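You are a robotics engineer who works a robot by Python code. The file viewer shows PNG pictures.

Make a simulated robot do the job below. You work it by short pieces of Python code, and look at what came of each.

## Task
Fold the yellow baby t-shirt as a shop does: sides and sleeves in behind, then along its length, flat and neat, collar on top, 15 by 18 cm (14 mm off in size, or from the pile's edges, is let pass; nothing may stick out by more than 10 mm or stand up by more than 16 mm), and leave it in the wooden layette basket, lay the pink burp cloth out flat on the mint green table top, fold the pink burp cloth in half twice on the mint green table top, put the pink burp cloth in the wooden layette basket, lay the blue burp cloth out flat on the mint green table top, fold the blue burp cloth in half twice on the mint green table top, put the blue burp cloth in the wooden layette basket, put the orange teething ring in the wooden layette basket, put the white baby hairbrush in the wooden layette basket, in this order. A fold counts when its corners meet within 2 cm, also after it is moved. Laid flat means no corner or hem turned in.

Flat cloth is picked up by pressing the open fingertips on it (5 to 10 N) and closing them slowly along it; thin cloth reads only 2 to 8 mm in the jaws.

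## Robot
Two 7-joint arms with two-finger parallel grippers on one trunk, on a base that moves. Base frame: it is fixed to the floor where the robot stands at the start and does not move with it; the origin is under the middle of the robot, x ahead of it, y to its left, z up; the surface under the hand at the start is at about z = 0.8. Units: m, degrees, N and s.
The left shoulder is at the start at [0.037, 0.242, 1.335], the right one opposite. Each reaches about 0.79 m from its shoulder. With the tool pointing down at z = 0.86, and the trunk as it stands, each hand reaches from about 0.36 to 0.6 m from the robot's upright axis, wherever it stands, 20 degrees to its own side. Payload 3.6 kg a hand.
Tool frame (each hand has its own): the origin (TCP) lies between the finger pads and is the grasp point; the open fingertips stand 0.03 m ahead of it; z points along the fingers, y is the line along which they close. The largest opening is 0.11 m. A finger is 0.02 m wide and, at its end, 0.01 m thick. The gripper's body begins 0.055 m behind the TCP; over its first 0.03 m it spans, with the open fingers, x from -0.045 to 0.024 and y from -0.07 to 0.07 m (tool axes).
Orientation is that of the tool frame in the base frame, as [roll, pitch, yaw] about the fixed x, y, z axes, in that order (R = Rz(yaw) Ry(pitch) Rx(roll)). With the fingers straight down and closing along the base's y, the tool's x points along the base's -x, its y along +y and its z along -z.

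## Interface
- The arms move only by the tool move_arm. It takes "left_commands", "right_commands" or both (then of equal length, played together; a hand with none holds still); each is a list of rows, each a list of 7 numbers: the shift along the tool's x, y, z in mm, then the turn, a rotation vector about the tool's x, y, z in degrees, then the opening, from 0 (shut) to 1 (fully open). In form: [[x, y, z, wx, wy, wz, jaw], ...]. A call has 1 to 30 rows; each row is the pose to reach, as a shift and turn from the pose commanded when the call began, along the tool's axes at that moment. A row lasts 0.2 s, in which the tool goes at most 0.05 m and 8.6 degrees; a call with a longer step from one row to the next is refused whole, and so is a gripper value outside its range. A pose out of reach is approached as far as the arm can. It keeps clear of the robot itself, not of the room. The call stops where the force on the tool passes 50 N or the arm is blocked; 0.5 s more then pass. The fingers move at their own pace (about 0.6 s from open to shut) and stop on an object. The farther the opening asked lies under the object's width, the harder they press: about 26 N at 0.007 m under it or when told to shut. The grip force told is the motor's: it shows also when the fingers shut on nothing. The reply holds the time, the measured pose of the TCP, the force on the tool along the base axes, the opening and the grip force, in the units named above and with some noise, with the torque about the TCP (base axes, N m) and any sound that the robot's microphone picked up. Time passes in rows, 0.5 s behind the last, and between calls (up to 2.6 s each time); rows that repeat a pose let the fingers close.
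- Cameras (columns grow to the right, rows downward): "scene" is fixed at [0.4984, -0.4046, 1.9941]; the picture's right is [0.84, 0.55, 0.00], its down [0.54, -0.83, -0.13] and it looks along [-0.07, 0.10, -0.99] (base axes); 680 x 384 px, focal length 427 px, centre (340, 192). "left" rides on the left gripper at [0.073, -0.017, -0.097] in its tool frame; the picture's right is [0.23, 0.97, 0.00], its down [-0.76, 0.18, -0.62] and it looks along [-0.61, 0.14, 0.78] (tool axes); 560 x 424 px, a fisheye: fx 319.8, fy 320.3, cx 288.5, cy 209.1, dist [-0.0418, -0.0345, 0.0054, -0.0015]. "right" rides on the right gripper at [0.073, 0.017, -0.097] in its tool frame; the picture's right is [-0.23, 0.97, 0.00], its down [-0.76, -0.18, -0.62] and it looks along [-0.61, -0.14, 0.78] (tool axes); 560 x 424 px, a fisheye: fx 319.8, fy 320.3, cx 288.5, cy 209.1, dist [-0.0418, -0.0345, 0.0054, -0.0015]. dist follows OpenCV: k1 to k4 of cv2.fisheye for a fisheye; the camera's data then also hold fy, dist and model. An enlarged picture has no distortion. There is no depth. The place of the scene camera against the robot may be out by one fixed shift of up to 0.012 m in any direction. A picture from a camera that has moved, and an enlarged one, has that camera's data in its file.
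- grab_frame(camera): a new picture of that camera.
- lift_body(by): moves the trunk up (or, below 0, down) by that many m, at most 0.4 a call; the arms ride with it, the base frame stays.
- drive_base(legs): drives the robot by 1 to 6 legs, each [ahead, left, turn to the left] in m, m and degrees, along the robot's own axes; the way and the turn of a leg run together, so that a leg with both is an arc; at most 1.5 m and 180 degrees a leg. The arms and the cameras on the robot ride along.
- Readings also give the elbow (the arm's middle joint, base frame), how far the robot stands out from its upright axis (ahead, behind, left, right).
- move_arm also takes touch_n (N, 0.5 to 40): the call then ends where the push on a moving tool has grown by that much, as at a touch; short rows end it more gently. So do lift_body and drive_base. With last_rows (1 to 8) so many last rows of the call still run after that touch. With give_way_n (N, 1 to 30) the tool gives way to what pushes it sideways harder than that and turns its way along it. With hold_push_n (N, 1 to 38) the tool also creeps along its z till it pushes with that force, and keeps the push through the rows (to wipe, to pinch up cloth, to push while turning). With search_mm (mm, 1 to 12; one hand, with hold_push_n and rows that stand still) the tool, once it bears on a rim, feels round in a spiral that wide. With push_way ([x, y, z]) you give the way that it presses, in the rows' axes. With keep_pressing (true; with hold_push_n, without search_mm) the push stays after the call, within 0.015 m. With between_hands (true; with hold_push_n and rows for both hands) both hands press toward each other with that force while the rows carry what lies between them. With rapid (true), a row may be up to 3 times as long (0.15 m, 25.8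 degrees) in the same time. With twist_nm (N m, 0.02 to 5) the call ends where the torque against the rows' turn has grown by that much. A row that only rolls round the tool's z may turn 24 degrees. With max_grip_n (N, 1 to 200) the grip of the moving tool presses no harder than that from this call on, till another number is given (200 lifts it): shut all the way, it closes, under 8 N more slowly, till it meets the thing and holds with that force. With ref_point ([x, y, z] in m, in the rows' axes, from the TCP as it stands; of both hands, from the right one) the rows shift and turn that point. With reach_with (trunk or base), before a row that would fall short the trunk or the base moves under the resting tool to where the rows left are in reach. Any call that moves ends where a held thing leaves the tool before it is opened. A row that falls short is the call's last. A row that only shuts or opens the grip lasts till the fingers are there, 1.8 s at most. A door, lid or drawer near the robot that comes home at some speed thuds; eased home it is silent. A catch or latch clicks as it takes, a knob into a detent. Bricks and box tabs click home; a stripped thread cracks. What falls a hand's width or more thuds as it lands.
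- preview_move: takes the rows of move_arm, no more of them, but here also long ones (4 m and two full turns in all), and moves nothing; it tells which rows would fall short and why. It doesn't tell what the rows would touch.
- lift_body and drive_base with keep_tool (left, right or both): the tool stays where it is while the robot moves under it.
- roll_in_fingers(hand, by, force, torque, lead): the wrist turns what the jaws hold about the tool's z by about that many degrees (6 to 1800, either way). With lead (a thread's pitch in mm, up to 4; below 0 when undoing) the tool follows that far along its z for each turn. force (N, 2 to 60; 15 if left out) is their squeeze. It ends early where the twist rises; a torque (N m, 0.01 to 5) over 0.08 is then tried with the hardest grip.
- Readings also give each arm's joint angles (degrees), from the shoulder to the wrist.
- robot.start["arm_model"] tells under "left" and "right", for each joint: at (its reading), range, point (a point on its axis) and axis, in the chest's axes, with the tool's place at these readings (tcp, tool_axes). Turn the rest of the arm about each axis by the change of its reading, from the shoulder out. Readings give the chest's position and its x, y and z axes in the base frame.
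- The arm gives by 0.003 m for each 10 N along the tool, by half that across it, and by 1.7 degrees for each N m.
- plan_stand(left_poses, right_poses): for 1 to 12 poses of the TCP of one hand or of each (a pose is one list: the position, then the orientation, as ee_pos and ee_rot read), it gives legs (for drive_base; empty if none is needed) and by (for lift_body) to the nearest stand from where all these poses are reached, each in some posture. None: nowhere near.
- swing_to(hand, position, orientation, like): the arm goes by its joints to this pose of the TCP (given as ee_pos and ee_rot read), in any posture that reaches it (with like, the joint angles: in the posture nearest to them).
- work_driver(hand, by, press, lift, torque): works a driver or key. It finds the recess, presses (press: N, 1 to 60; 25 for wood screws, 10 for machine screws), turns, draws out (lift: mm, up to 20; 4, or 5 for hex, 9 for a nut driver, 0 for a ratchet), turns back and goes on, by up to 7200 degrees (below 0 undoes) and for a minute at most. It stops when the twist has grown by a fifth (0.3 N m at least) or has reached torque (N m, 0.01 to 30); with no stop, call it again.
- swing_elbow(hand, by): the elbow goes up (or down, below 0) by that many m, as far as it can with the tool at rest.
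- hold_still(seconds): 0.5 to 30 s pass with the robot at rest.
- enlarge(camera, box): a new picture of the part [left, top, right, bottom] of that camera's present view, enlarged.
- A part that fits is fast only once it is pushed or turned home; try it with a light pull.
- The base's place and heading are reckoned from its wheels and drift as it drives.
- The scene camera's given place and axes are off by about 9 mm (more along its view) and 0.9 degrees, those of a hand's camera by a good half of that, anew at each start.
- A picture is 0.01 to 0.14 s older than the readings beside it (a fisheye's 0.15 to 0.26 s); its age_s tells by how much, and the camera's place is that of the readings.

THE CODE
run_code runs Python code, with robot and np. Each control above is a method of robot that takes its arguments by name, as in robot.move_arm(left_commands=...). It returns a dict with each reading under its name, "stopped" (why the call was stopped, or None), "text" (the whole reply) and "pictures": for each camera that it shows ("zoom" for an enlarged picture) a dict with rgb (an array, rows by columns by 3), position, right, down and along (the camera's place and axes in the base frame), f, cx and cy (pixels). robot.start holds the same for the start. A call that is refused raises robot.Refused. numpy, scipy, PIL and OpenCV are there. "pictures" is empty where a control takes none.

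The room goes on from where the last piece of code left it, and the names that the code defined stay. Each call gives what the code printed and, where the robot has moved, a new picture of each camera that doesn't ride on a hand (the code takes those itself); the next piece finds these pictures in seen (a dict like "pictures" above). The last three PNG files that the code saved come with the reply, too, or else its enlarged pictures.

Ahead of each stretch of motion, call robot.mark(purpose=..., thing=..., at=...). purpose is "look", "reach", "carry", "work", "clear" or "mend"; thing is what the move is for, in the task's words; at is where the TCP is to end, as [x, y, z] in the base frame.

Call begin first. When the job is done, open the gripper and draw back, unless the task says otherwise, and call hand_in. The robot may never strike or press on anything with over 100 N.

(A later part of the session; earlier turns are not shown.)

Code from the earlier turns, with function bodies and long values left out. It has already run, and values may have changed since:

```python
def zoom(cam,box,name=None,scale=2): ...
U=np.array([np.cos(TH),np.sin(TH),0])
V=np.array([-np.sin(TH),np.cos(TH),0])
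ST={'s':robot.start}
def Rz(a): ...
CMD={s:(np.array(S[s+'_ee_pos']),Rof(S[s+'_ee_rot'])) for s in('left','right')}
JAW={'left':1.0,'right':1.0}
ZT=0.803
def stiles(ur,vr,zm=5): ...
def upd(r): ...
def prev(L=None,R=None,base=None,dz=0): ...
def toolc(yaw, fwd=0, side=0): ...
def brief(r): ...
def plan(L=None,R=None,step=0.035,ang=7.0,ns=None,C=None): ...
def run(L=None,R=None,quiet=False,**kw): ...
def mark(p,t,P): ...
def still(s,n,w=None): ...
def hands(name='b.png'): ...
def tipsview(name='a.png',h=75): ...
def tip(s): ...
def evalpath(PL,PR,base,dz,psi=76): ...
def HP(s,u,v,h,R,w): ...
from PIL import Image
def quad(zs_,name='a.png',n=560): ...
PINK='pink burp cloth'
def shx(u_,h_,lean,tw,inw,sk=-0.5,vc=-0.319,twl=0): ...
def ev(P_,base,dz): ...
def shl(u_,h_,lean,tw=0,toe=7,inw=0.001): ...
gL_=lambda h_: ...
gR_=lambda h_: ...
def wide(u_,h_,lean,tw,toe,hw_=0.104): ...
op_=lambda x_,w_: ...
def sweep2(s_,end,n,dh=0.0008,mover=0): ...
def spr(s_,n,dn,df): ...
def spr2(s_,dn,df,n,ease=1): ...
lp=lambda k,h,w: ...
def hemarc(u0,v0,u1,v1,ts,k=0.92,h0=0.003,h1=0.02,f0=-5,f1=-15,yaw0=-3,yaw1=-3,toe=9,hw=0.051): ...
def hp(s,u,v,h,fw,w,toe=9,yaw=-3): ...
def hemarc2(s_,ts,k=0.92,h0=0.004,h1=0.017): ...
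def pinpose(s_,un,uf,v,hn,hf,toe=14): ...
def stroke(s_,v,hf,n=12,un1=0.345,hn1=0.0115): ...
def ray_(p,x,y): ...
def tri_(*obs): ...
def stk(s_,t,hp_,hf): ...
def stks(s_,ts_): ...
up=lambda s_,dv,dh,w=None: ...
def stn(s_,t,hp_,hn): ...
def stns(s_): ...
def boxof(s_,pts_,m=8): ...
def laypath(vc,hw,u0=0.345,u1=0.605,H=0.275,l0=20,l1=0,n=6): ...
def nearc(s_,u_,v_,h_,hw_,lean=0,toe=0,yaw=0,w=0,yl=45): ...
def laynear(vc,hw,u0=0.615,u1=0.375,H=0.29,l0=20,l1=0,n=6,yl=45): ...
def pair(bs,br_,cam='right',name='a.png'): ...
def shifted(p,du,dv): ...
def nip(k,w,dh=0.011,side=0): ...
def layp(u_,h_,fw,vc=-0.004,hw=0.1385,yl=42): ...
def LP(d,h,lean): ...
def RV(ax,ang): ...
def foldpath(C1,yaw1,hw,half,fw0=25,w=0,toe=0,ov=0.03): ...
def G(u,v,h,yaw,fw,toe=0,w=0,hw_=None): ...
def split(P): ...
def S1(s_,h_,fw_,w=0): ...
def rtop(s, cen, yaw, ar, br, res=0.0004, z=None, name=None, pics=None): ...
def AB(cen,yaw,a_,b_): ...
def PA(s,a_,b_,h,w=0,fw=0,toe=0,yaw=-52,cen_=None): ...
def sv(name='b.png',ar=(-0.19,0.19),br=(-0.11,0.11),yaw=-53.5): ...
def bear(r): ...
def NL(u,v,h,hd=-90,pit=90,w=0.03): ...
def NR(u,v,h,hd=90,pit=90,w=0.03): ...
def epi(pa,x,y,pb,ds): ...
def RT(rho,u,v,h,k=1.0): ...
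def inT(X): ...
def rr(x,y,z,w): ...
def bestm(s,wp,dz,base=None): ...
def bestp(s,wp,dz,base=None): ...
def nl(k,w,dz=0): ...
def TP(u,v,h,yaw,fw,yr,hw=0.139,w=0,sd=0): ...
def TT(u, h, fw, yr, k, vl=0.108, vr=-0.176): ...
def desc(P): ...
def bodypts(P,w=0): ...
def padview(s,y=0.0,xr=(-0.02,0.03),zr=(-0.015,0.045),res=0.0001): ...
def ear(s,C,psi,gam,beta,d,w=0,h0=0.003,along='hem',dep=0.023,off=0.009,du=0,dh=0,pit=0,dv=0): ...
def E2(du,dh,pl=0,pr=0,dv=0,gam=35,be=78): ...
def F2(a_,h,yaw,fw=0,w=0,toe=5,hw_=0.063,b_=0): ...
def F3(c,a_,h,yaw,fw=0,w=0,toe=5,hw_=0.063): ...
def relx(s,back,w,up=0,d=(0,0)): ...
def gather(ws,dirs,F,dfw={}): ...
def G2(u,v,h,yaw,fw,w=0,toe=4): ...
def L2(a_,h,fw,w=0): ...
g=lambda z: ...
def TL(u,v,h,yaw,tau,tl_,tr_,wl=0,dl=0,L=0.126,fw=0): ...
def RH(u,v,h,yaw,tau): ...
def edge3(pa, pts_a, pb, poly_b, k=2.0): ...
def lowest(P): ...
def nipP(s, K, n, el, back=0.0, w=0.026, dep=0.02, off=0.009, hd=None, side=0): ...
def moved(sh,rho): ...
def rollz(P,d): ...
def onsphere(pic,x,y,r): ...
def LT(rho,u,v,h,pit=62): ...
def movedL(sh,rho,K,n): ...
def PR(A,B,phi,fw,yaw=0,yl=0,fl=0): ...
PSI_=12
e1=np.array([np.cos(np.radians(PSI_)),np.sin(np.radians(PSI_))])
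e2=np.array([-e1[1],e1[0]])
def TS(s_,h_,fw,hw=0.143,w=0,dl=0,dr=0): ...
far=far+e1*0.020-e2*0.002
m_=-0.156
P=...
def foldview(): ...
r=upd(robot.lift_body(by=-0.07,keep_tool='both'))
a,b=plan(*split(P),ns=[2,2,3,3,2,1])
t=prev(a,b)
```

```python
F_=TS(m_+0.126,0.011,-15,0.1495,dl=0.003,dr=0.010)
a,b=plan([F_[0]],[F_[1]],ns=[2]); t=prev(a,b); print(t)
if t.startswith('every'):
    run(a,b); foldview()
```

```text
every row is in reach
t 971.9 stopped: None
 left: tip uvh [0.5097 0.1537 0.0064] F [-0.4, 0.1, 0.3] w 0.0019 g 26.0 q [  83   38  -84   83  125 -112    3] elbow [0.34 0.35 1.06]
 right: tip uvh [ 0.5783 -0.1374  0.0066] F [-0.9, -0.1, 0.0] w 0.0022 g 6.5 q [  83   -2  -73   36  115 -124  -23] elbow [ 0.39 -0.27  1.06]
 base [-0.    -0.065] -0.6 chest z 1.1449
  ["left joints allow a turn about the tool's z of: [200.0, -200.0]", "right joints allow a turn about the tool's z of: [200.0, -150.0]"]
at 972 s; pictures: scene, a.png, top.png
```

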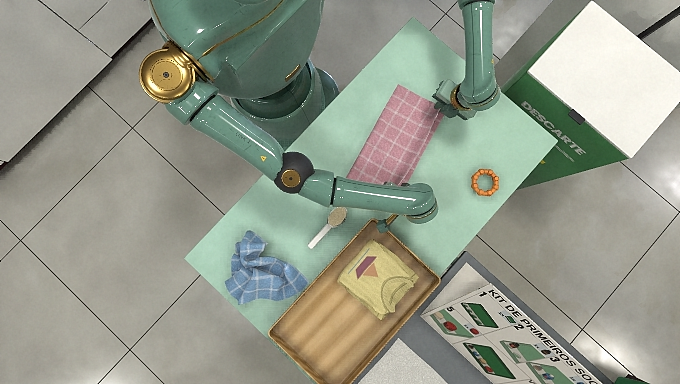

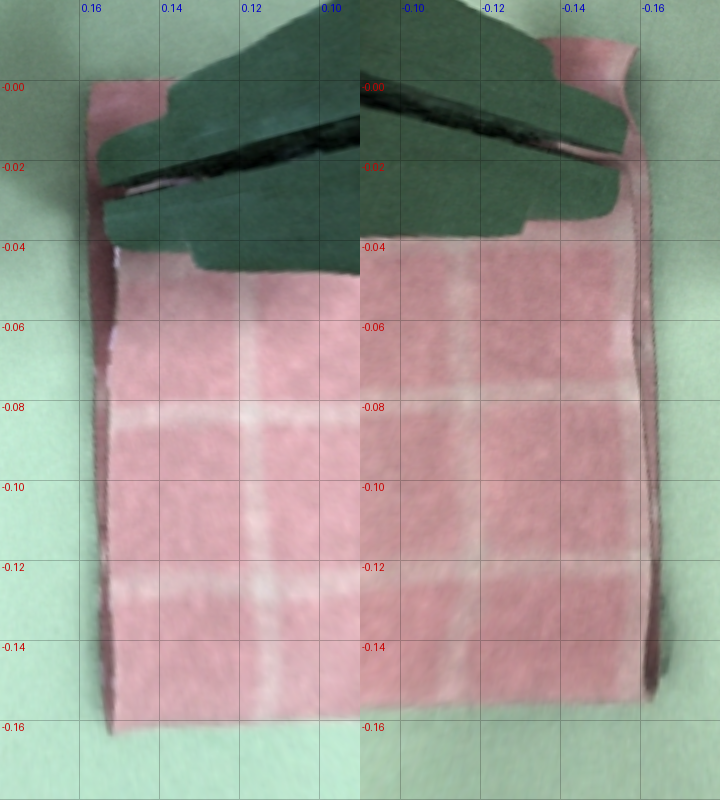

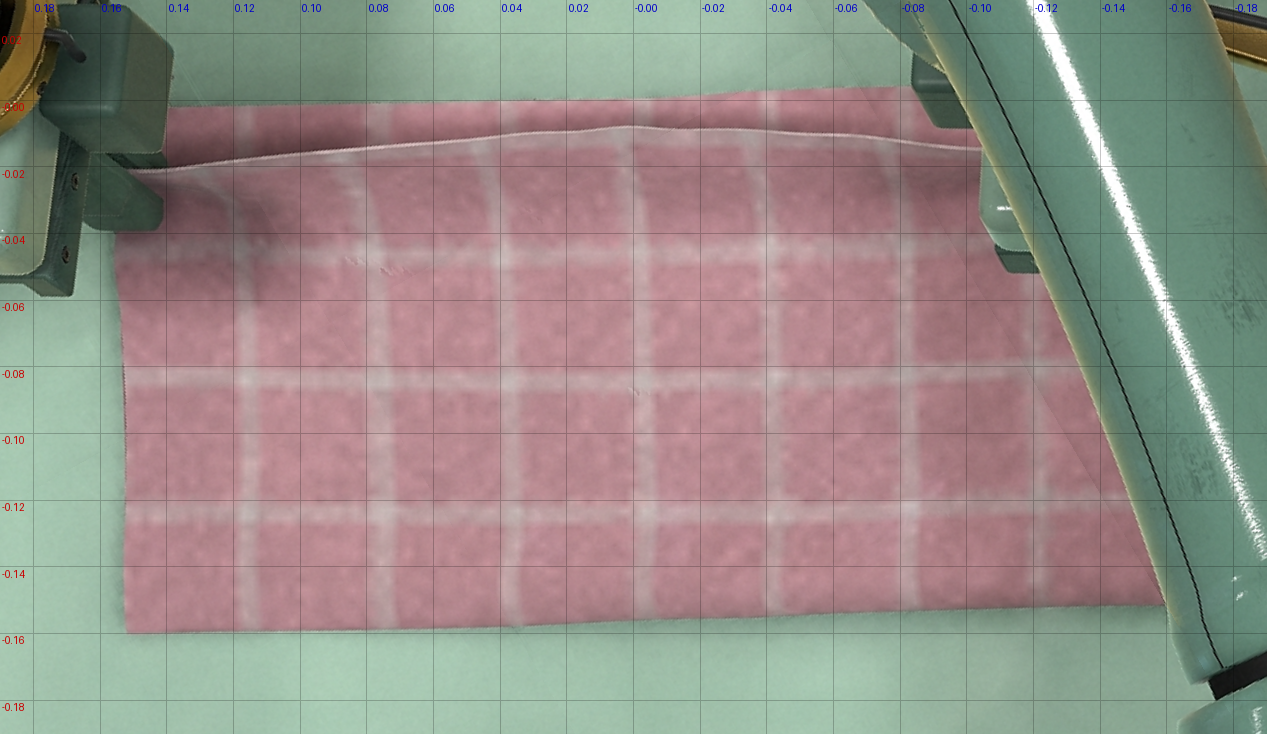

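```python
cen=tuple(far+e1*(-0.077)-e2*0.003); YF=-76.5; print(cen)
d1=tuple(e1)
HV=[PA('left',0.003,0.054,0.028,0.06,toe=4,yaw=YF),PA('right',0.003,-0.064,0.028,0.06,toe=4,yaw=YF)]
WL=[relx('left',0.003,0.016,d=e1*0.004),relx('left',0.032,0.022,0.008,d=e1*0.010),HP('left',0.545,0.115,0.062,toolc(-112,-8,-2),0.04),HV[0]]
WR=[relx('right',0.003,0.016,d=e1*0.003),relx('right',0.028,0.02,0.012,d=e1*0.004),HP('right',0.53,-0.12,0.075,toolc(72,-4,2),0.04),HV[1]]
a,b=plan(WL,WR,ns=[1,2,5,8]); t=prev(a,b); print(t,evalpath(a,b,None,0),ev([HV],None,0))
if t.startswith('every'):
    mark('clear',PINK,a[2][0]); run(a[:3],b[:3],quiet=True) if False else None
    mark('reach',PINK,a[-1][0]); run(a,b); P_=hands('a.png'); sv('b.png',yaw=YF)
```

```text
(np.float64(0.49228514521226185), np.float64(-0.005741704380281312))
every row is in reach (20, np.float64(0.021), 32, np.float64(0.139)) (29.0, 0.025, 76.0, 0.139)
t 975.9 stopped: None
 left: tip uvh [0.5454 0.0039 0.023 ] F [0.0, 0.3, 0.2] w 0.0607 g 0.0 q [  78   16  -72   77  110 -120  -69] elbow [0.38 0.23 1.03]
 right: tip uvh [ 0.4317 -0.0237  0.0253] F [-1.4, 0.3, 0.9] w 0.0602 g 0.1 q [  88    6  -93   97  105 -104  110] elbow [ 0.39 -0.31  1.07]
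 base [-0.    -0.065] -0.6 chest z 1.1447
  ["left joints allow a turn about the tool's z of: [110.0, -280.0]", "right joints allow a turn about the tool's z of: [70.0, -290.0]"]
at 976 s; pictures: scene, a.png, b.png
```

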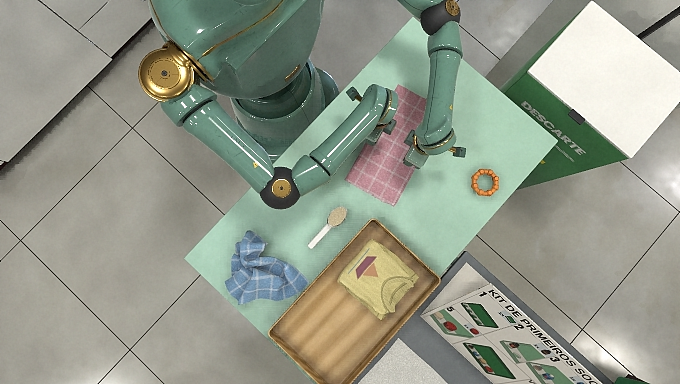

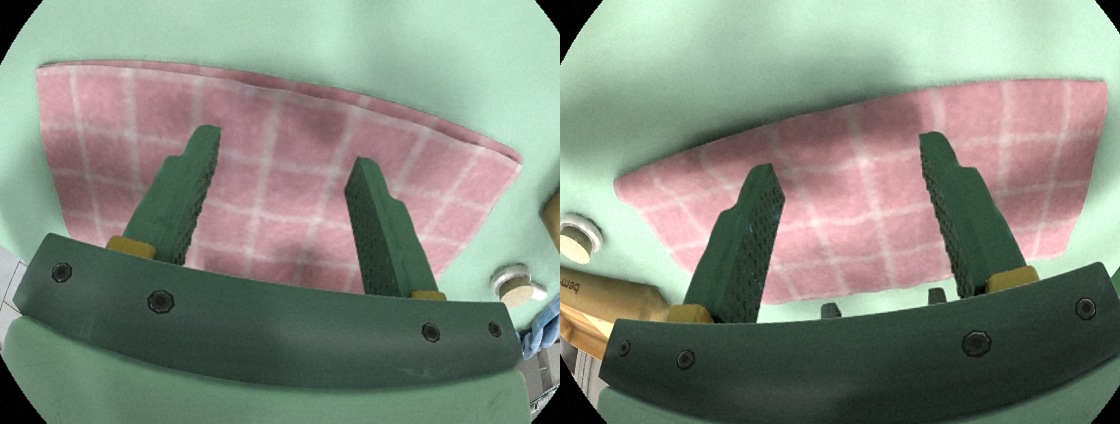

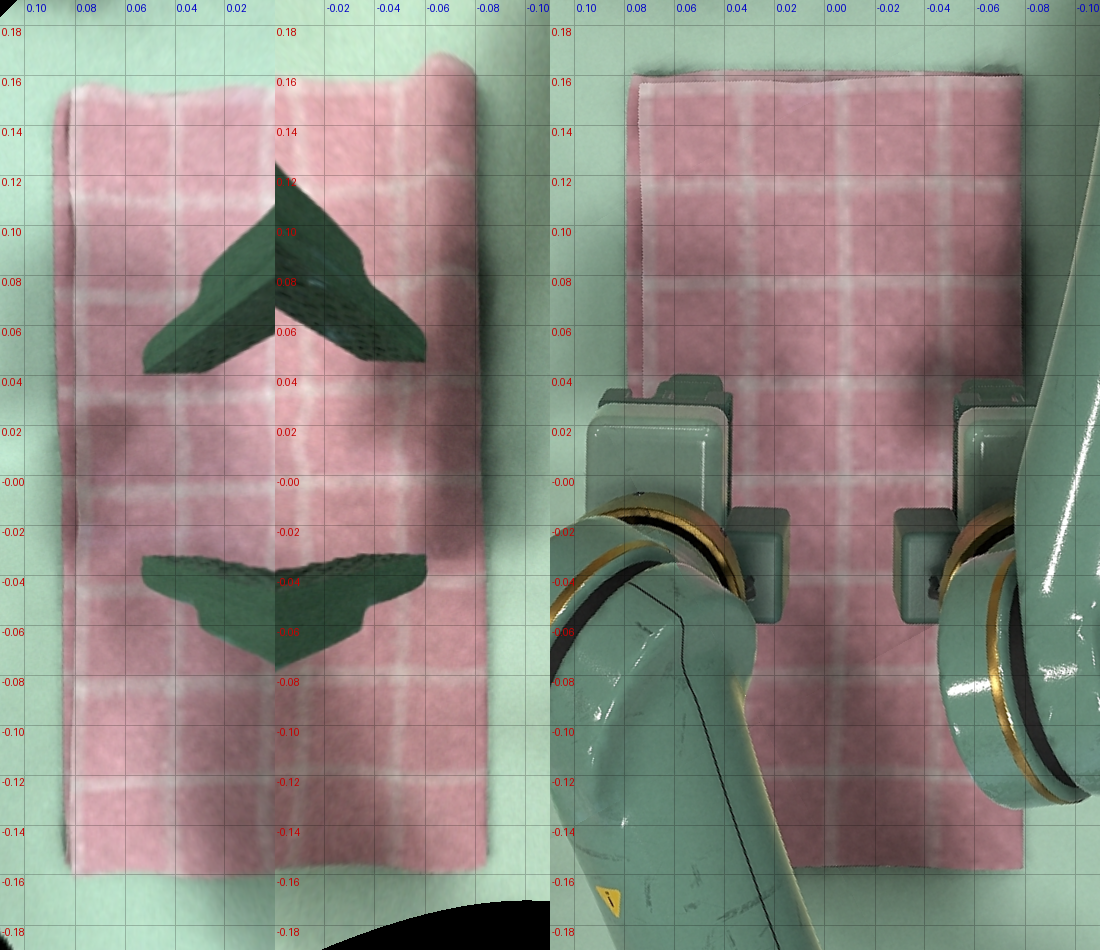

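```python
ea=Rz(YF)@U; eb=Rz(YF)@V
tq0={s:np.array(ST['s'][s+'_ft_torque']) for s in('left','right')}
WL=[PA('left',-0.001,0.057,0.004,0.06,fw=-0.2,toe=3,yaw=YF)]; WR=[PA('right',0.0,-0.064,0.006,0.06,toe=3,yaw=YF)]
print(ev([[WL[0],WR[0]]],None,0))
a,b=plan(WL,WR,ns=[2]); mark('reach',PINK,WL[-1][0]); r=run(a,b,quiet=True)
r=run(still('left',5),still('right',5),hold_push_n=9); bear(r)
```

```text
(28.0, 0.02, 75.0, 0.144)
t 978.0 stopped: None
 left: tip uvh [ 0.5475  0.0082 -0.0035] F [-0.2, -0.3, 7.6] w 0.0598 g 0.0 q [  75   16  -71   75  104 -116  -72] elbow [0.37 0.23 1.01]
 right: tip uvh [ 0.429  -0.0204 -0.003 ] F [-1.9, -1.0, 10.2] w 0.0602 g 0.1 q [  84    5  -94   94  102 -102  108] elbow [ 0.39 -0.31  1.05]
 base [-0.    -0.065] -0.6 chest z 1.1448
  ["left joints allow a turn about the tool's z of: [100.0, -250.0]", "right joints allow a turn about the tool's z of: [70.0, -280.0]"]
left load at a=-0.0096 of +-0.032
right load at a=0.0025 of +-0.032
at 978 s; pictures: scene
```

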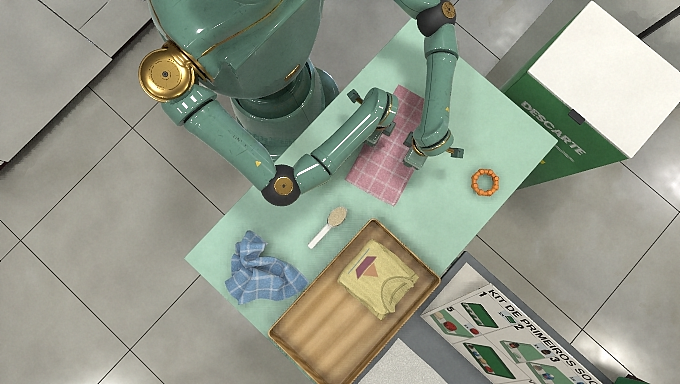

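```python
mark('work',PINK,CMD['left'][0]+0.017*ea)
r=gather([0.055,0.05,0.045,0.04,0.035,0.03,0.026],{'left':ea,'right':ea},9,{'left':-0.12}); bear(r)
sv(yaw=YF); tipsview('a.png',90)
```

```text
t 980.0 stopped: None
 left: tip uvh [ 0.5509 -0.007  -0.0035] F [0.2, 1.4, 9.6] w 0.0247 g 0.6 q [  75   13  -72   72  104 -116  -73] elbow [0.37 0.22 1.02]
 right: tip uvh [ 0.4329 -0.0358 -0.0029] F [-1.9, 1.7, 9.0] w 0.0254 g 0.0 q [  84    8  -94   96  102 -102  107] elbow [ 0.39 -0.33  1.05]
 base [-0.    -0.065] -0.6 chest z 1.1447
  ["left joints allow a turn about the tool's z of: [100.0, -250.0]", "right joints allow a turn about the tool's z of: [70.0, -280.0]"]
left load at a=-0.0065 of +-0.014
right load at a=0.0078 of +-0.015
at 980 s; pictures: scene, b.png, a.png
```

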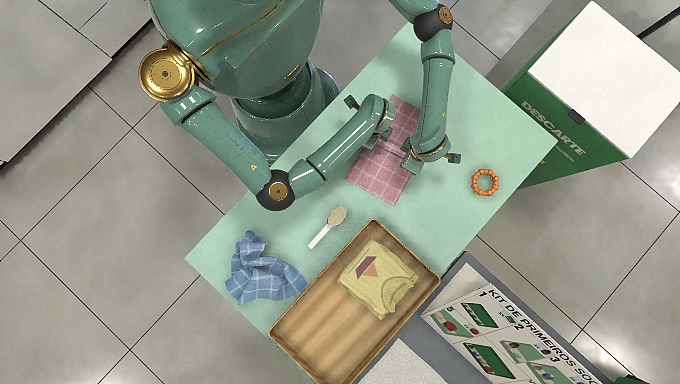

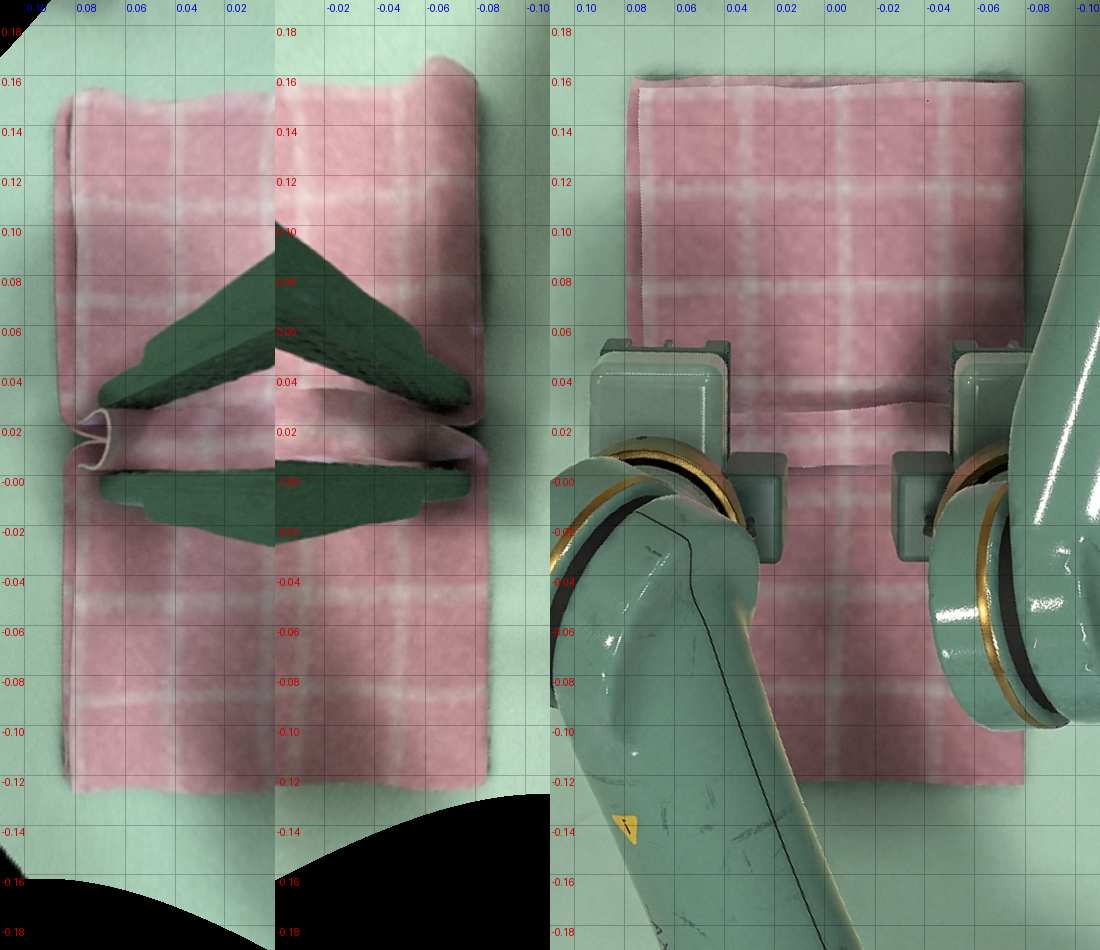

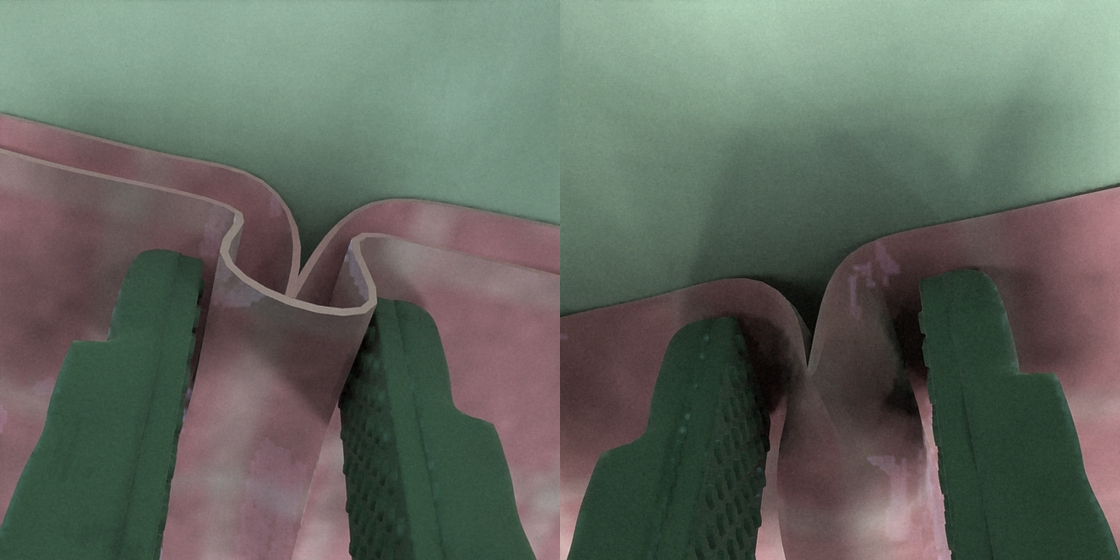

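```python
JAW['left']=JAW['right']=0.025/0.11
mark('work',PINK,CMD['left'][0]+0.011*ea)
r=gather([0.021,0.016,0.012,0.0,0.0],{'left':ea,'right':ea},8)
sv(yaw=YF); tipsview('a.png',90)
```

```text
t 982.1 stopped: None
 left: tip uvh [ 0.5531 -0.0185 -0.0033] F [-2.7, 2.1, 10.2] w 0.0046 g 25.9 q [  76   11  -72   70  104 -116  -73] elbow [0.38 0.2  1.02]
 right: tip uvh [ 0.4357 -0.0465 -0.003 ] F [0.7, 1.3, 6.8] w 0.0038 g 26.1 q [  84   10  -94   97  102 -102  106] elbow [ 0.38 -0.34  1.05]
 base [-0.    -0.065] -0.6 chest z 1.1447
  ["left joints allow a turn about the tool's z of: [100.0, -250.0]", "right joints allow a turn about the tool's z of: [70.0, -280.0]"]
at 982 s; pictures: scene, b.png, a.png
```

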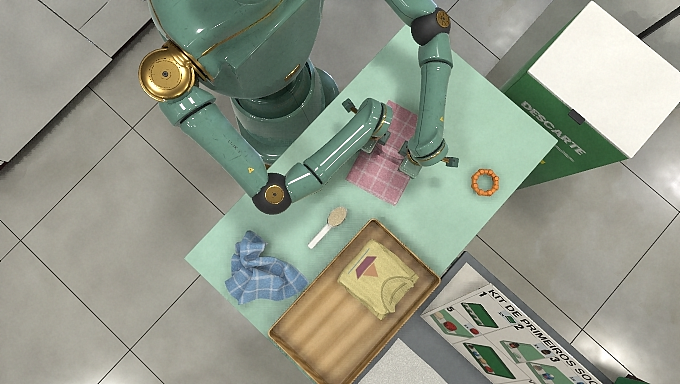

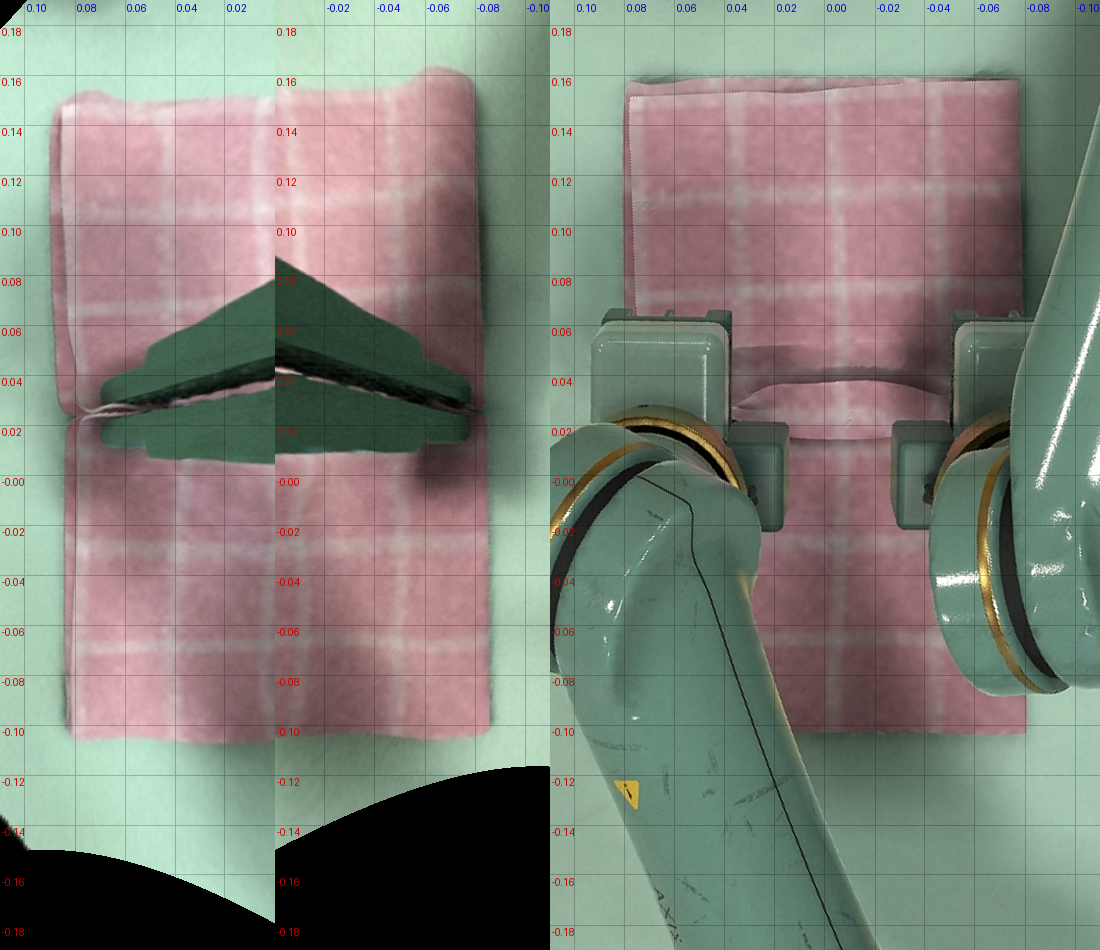

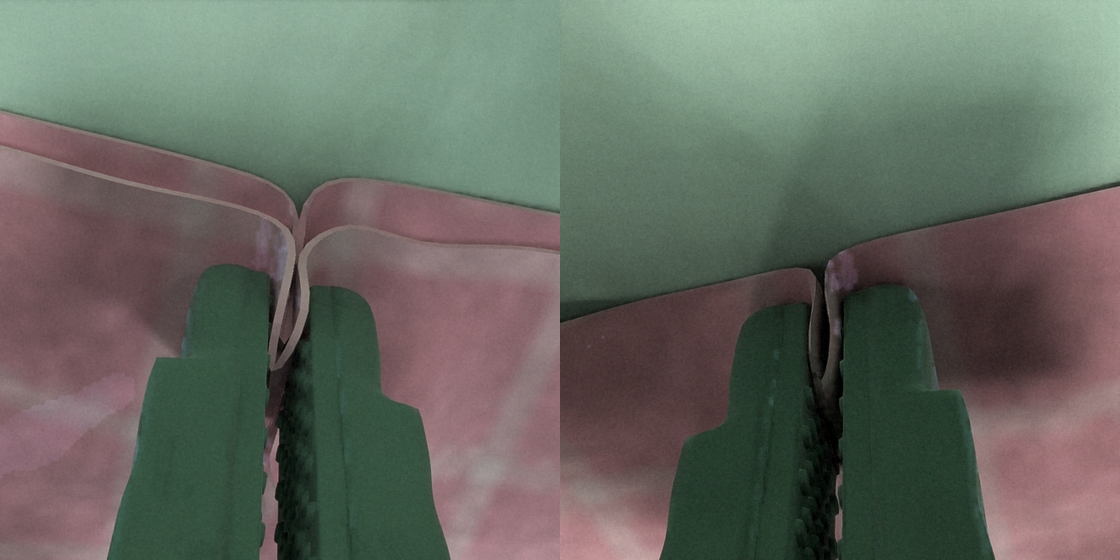

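```python
tl,tr=tip('left'),tip('right'); cc=(tl[:2]+tr[:2])/2; dv=tl[:2]-tr[:2]; hw2=np.linalg.norm(dv)/2-0.0003; y0=np.degrees(np.arctan2(-dv[0],dv[1])); print(cc,hw2,y0)
def G2(u,v,h,yaw,fw,w=0,toe=3): return G(u,v,h,yaw,fw,toe,w,hw2)
YL=-62; c2=(0.535,-0.075)
def L2(a_,h,fw,w=0): q=AB(c2,YL,a_,0); return G2(q[0],q[1],h,YL,fw,w)
P=[G2(cc[0],cc[1],0.014,y0,0),G2(cc[0],cc[1],0.06,y0,0),G2(cc[0]+0.01,cc[1]-0.012,0.118,y0+4,3),L2(0.03,0.158,10)]
LAY=[L2(*x) for x in((0.012,0.143,14),(-0.012,0.131,17),(-0.04,0.119,20),(-0.07,0.10,20),(-0.108,0.066,18),(-0.137,0.037,16),(-0.154,0.019,15),(-0.162,0.012,15))]
a,b=plan(*split(P),step=0.022,ang=5.5); t=prev(a,b); print(len(a),t,evalpath(a,b,None,0),ev(LAY,None,0))
if t.startswith('every'):
    mark('work',PINK,P[-1][0][0]); r=run(a,b)
    P_=hands('b.png'); zs=[zoom('left',[170,20,350,200]),zoom('right',[230,10,410,190])]
    for z in zs: z['rgb']=g(z)
    quad(zs,'a.png',700)
```

```text
[ 0.4944 -0.0325] 0.060032138650090265 -76.5678100678664
12 every row is in reach (30, np.float64(0.019), 60, np.float64(0.14)) (9.0, 0.019, 71.0, 0.128)
!!  left off by 0.0047
t 985.0 stopped: None
 left: tip uvh [ 0.6034 -0.0734  0.1487] F [-0.2, -0.2, 0.0] w 0.0041 g 26.2 q [  92    4  -67   60  115 -118  -60] elbow [0.4  0.17 1.11]
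 right: tip uvh [ 0.4965 -0.1293  0.1515] F [-1.2, 0.7, 0.6] w 0.0037 g 26.2 q [ 105   18  -90   99  127 -120   92] elbow [ 0.39 -0.38  1.16]
 base [-0.    -0.065] -0.6 chest z 1.1442
  ["left joints allow a turn about the tool's z of: [120.0, -260.0]", "right joints allow a turn about the tool's z of: [130.0, -290.0]"]
at 986 s; pictures: scene, b.png, a.png
```

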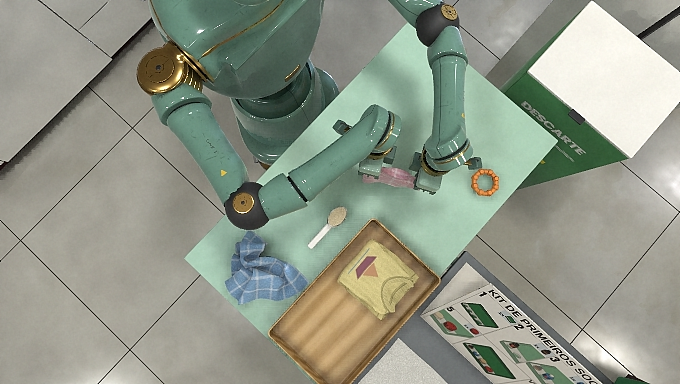

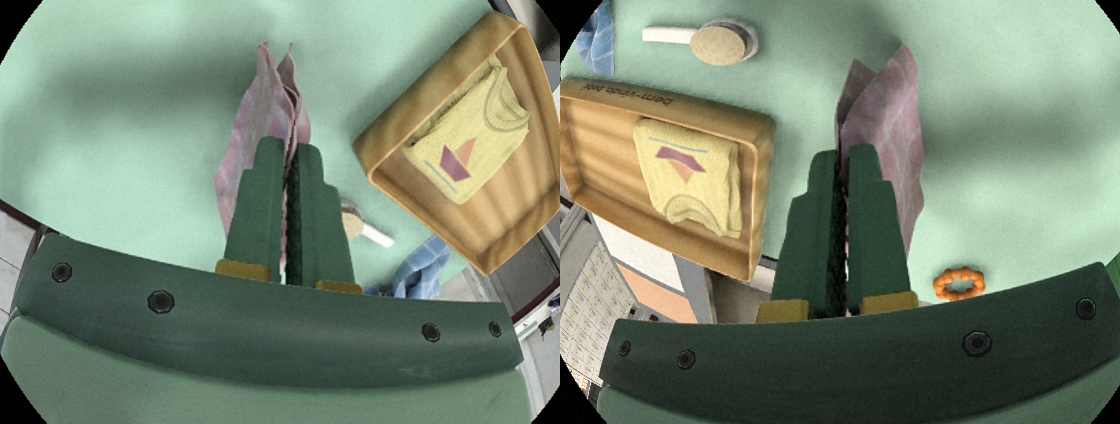

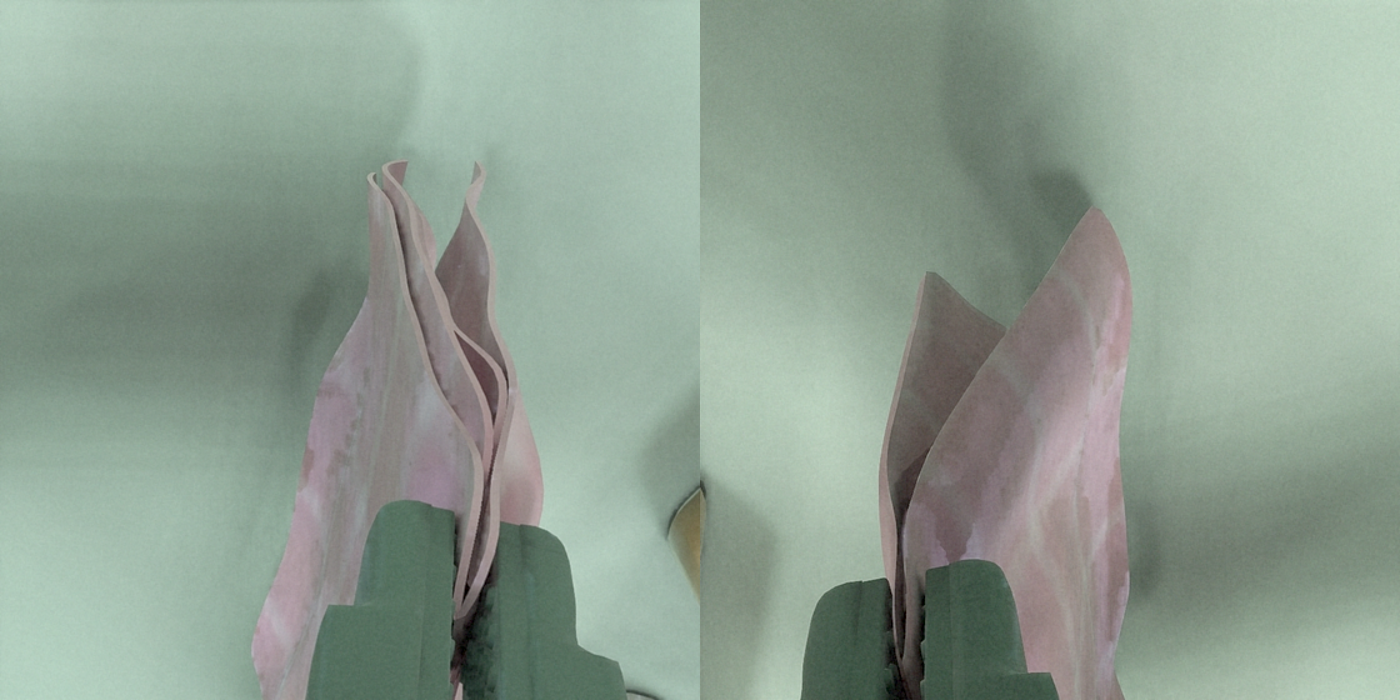

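```python
a,b=plan(*split(LAY),ns=[2,2,2,3,3,3,2,1]); t=prev(a,b); print(t,evalpath(a,b,None,0))
def sq(c,yaw,name='top.png',rng=0.11):
    Image.fromarray(rtop('scene',(c[0]-0.009,c[1]+0.003),yaw,(-rng,rng),(-rng,rng),0.0002,pics=stiles((c[0]-0.15,c[0]+0.15),(c[1]-0.15,c[1]+0.15),6))).save(name)
if t.startswith('every'):
    mark('work',PINK,LAY[-1][0][0]); r=run(a,b); P_=hands('b.png')
    zs=[zoom('left',[380,100,530,250]),zoom('right',[50,100,200,250])]; quad(zs,'a.png',700); sq(AB(c2,YL,-0.11,0),YL)
```

```text
every row is in reach (9, np.float64(0.019), 66, np.float64(0.127))
t 992.4 stopped: None
 left: tip uvh [0.5101 0.0961 0.0082] F [-0.3, -0.2, 1.0] w 0.0041 g 26.3 q [  63   42  -61  103  100 -100  -69] elbow [0.3  0.36 1.  ]
 right: tip uvh [0.4058 0.0399 0.0086] F [-0.9, 0.3, 0.6] w 0.0037 g 25.9 q [  90  -16 -102   80  110 -113  106] elbow [ 0.37 -0.2   1.08]
 base [-0.    -0.065] -0.6 chest z 1.1445
  ["left joints allow a turn about the tool's z of: [100.0, -240.0]", "right joints allow a turn about the tool's z of: [70.0, -290.0]"]
at 992 s; pictures: scene, b.png, a.png, top.png
```

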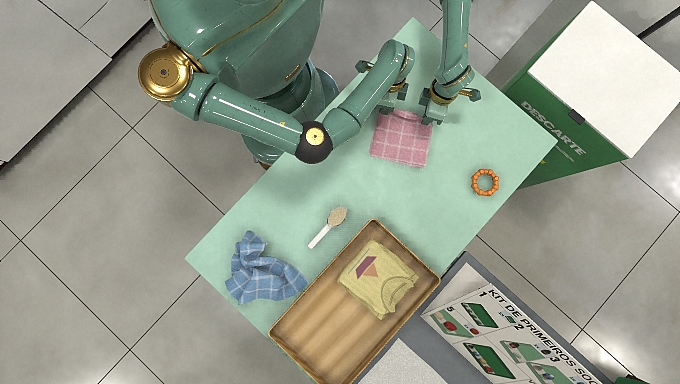

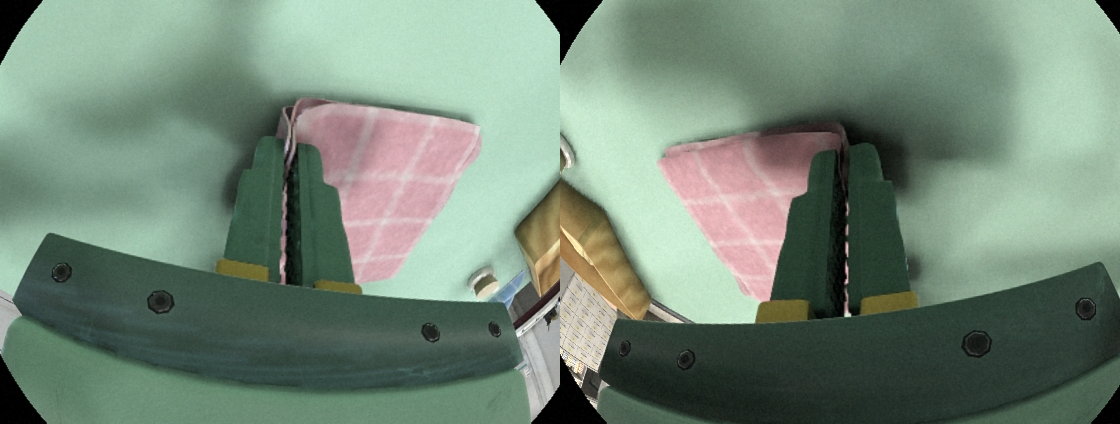

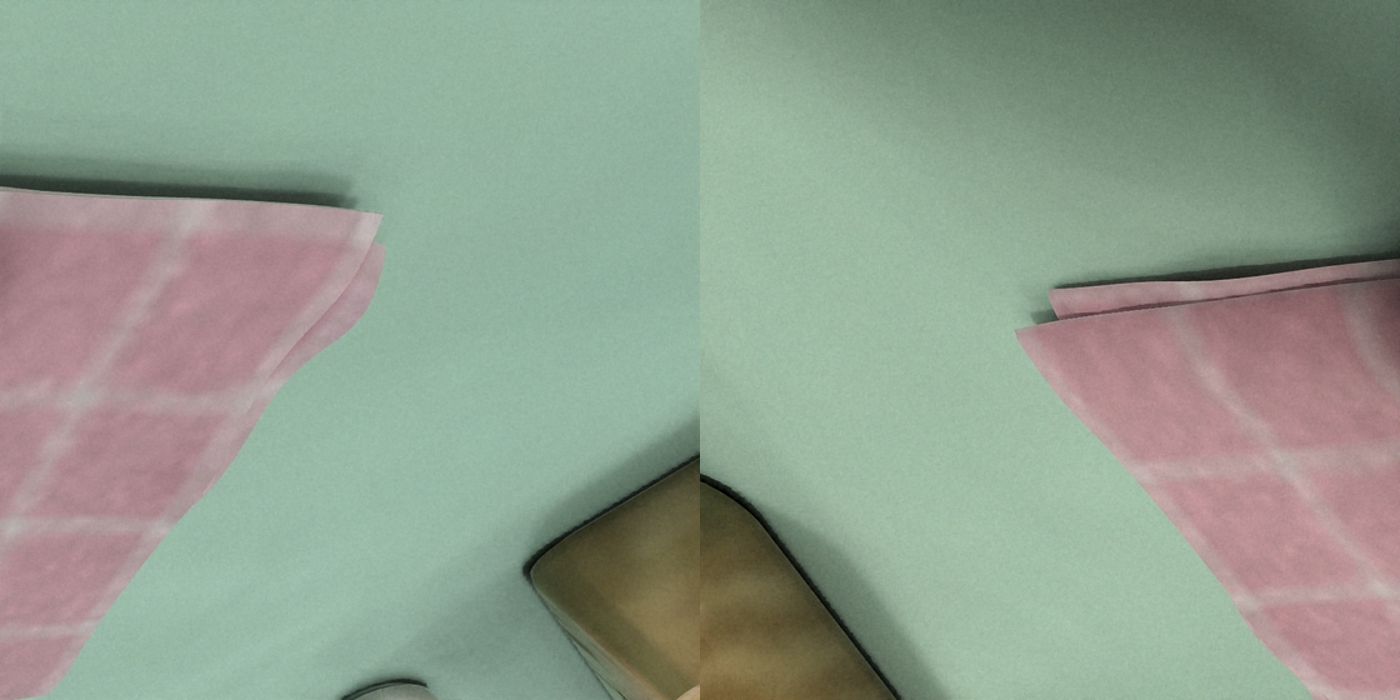

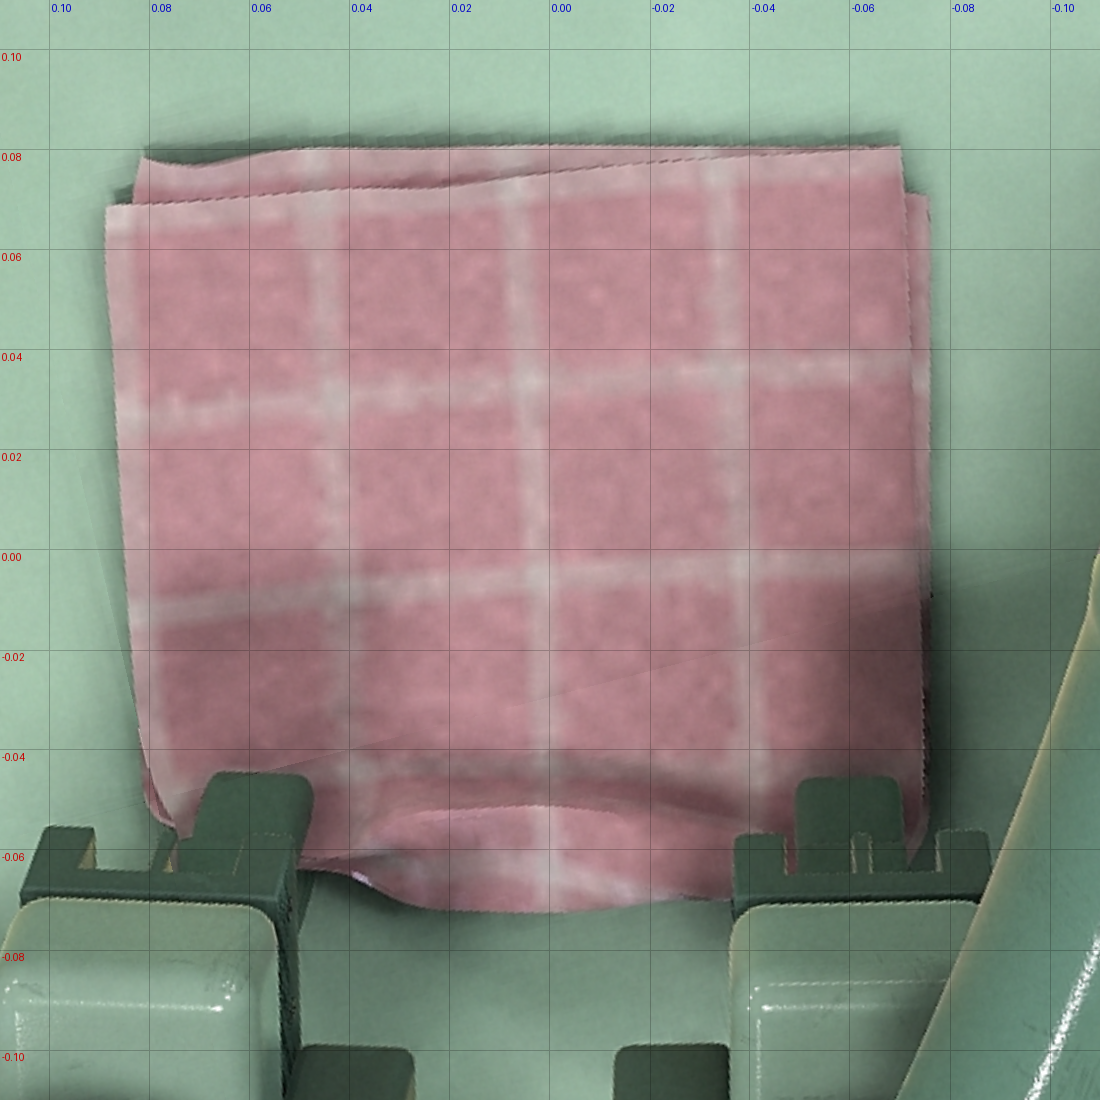

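```python
REL=[L2(-0.167,0.012,15,0.014),L2(-0.174,0.013,15,0.028),L2(-0.184,0.03,13,0.036),L2(-0.186,0.055,6,0.045)]
a,b=plan(*split(REL),ns=[1,1,2,2]); t=prev(a,b); print(t,evalpath(a,b,None,0))
if t.startswith('every'):
    mark('clear',PINK,REL[-1][0][0]); r=run(a,b); P_=hands('b.png')
    zs=[zoom('left',[380,90,500,210]),zoom('left',[200,40,320,160]),zoom('right',[70,90,190,210]),zoom('right',[250,40,370,160])]
    for z in zs: z['rgb']=g(z)
    quad(zs,'a.png',600); sq(AB(c2,YL,-0.11,0),YL)
```

```text
every row is in reach (6, np.float64(0.019), 78, np.float64(0.118))
t 994.0 stopped: None
 left: tip uvh [0.5012 0.1182 0.0497] F [-0.2, 0.2, 0.0] w 0.0451 g 0.2 q [  74   42  -67  104  112 -114  -58] elbow [0.32 0.37 1.04]
 right: tip uvh [0.3951 0.0604 0.0521] F [-1.2, 0.0, 0.7] w 0.0448 g 0.1 q [  92  -12  -94   85  113 -111  106] elbow [ 0.38 -0.21  1.09]
 base [-0.    -0.065] -0.6 chest z 1.1449
  ["left joints allow a turn about the tool's z of: [120.0, -240.0]", "right joints allow a turn about the tool's z of: [90.0, -290.0]"]
at 994 s; pictures: scene, b.png, a.png, top.png
```

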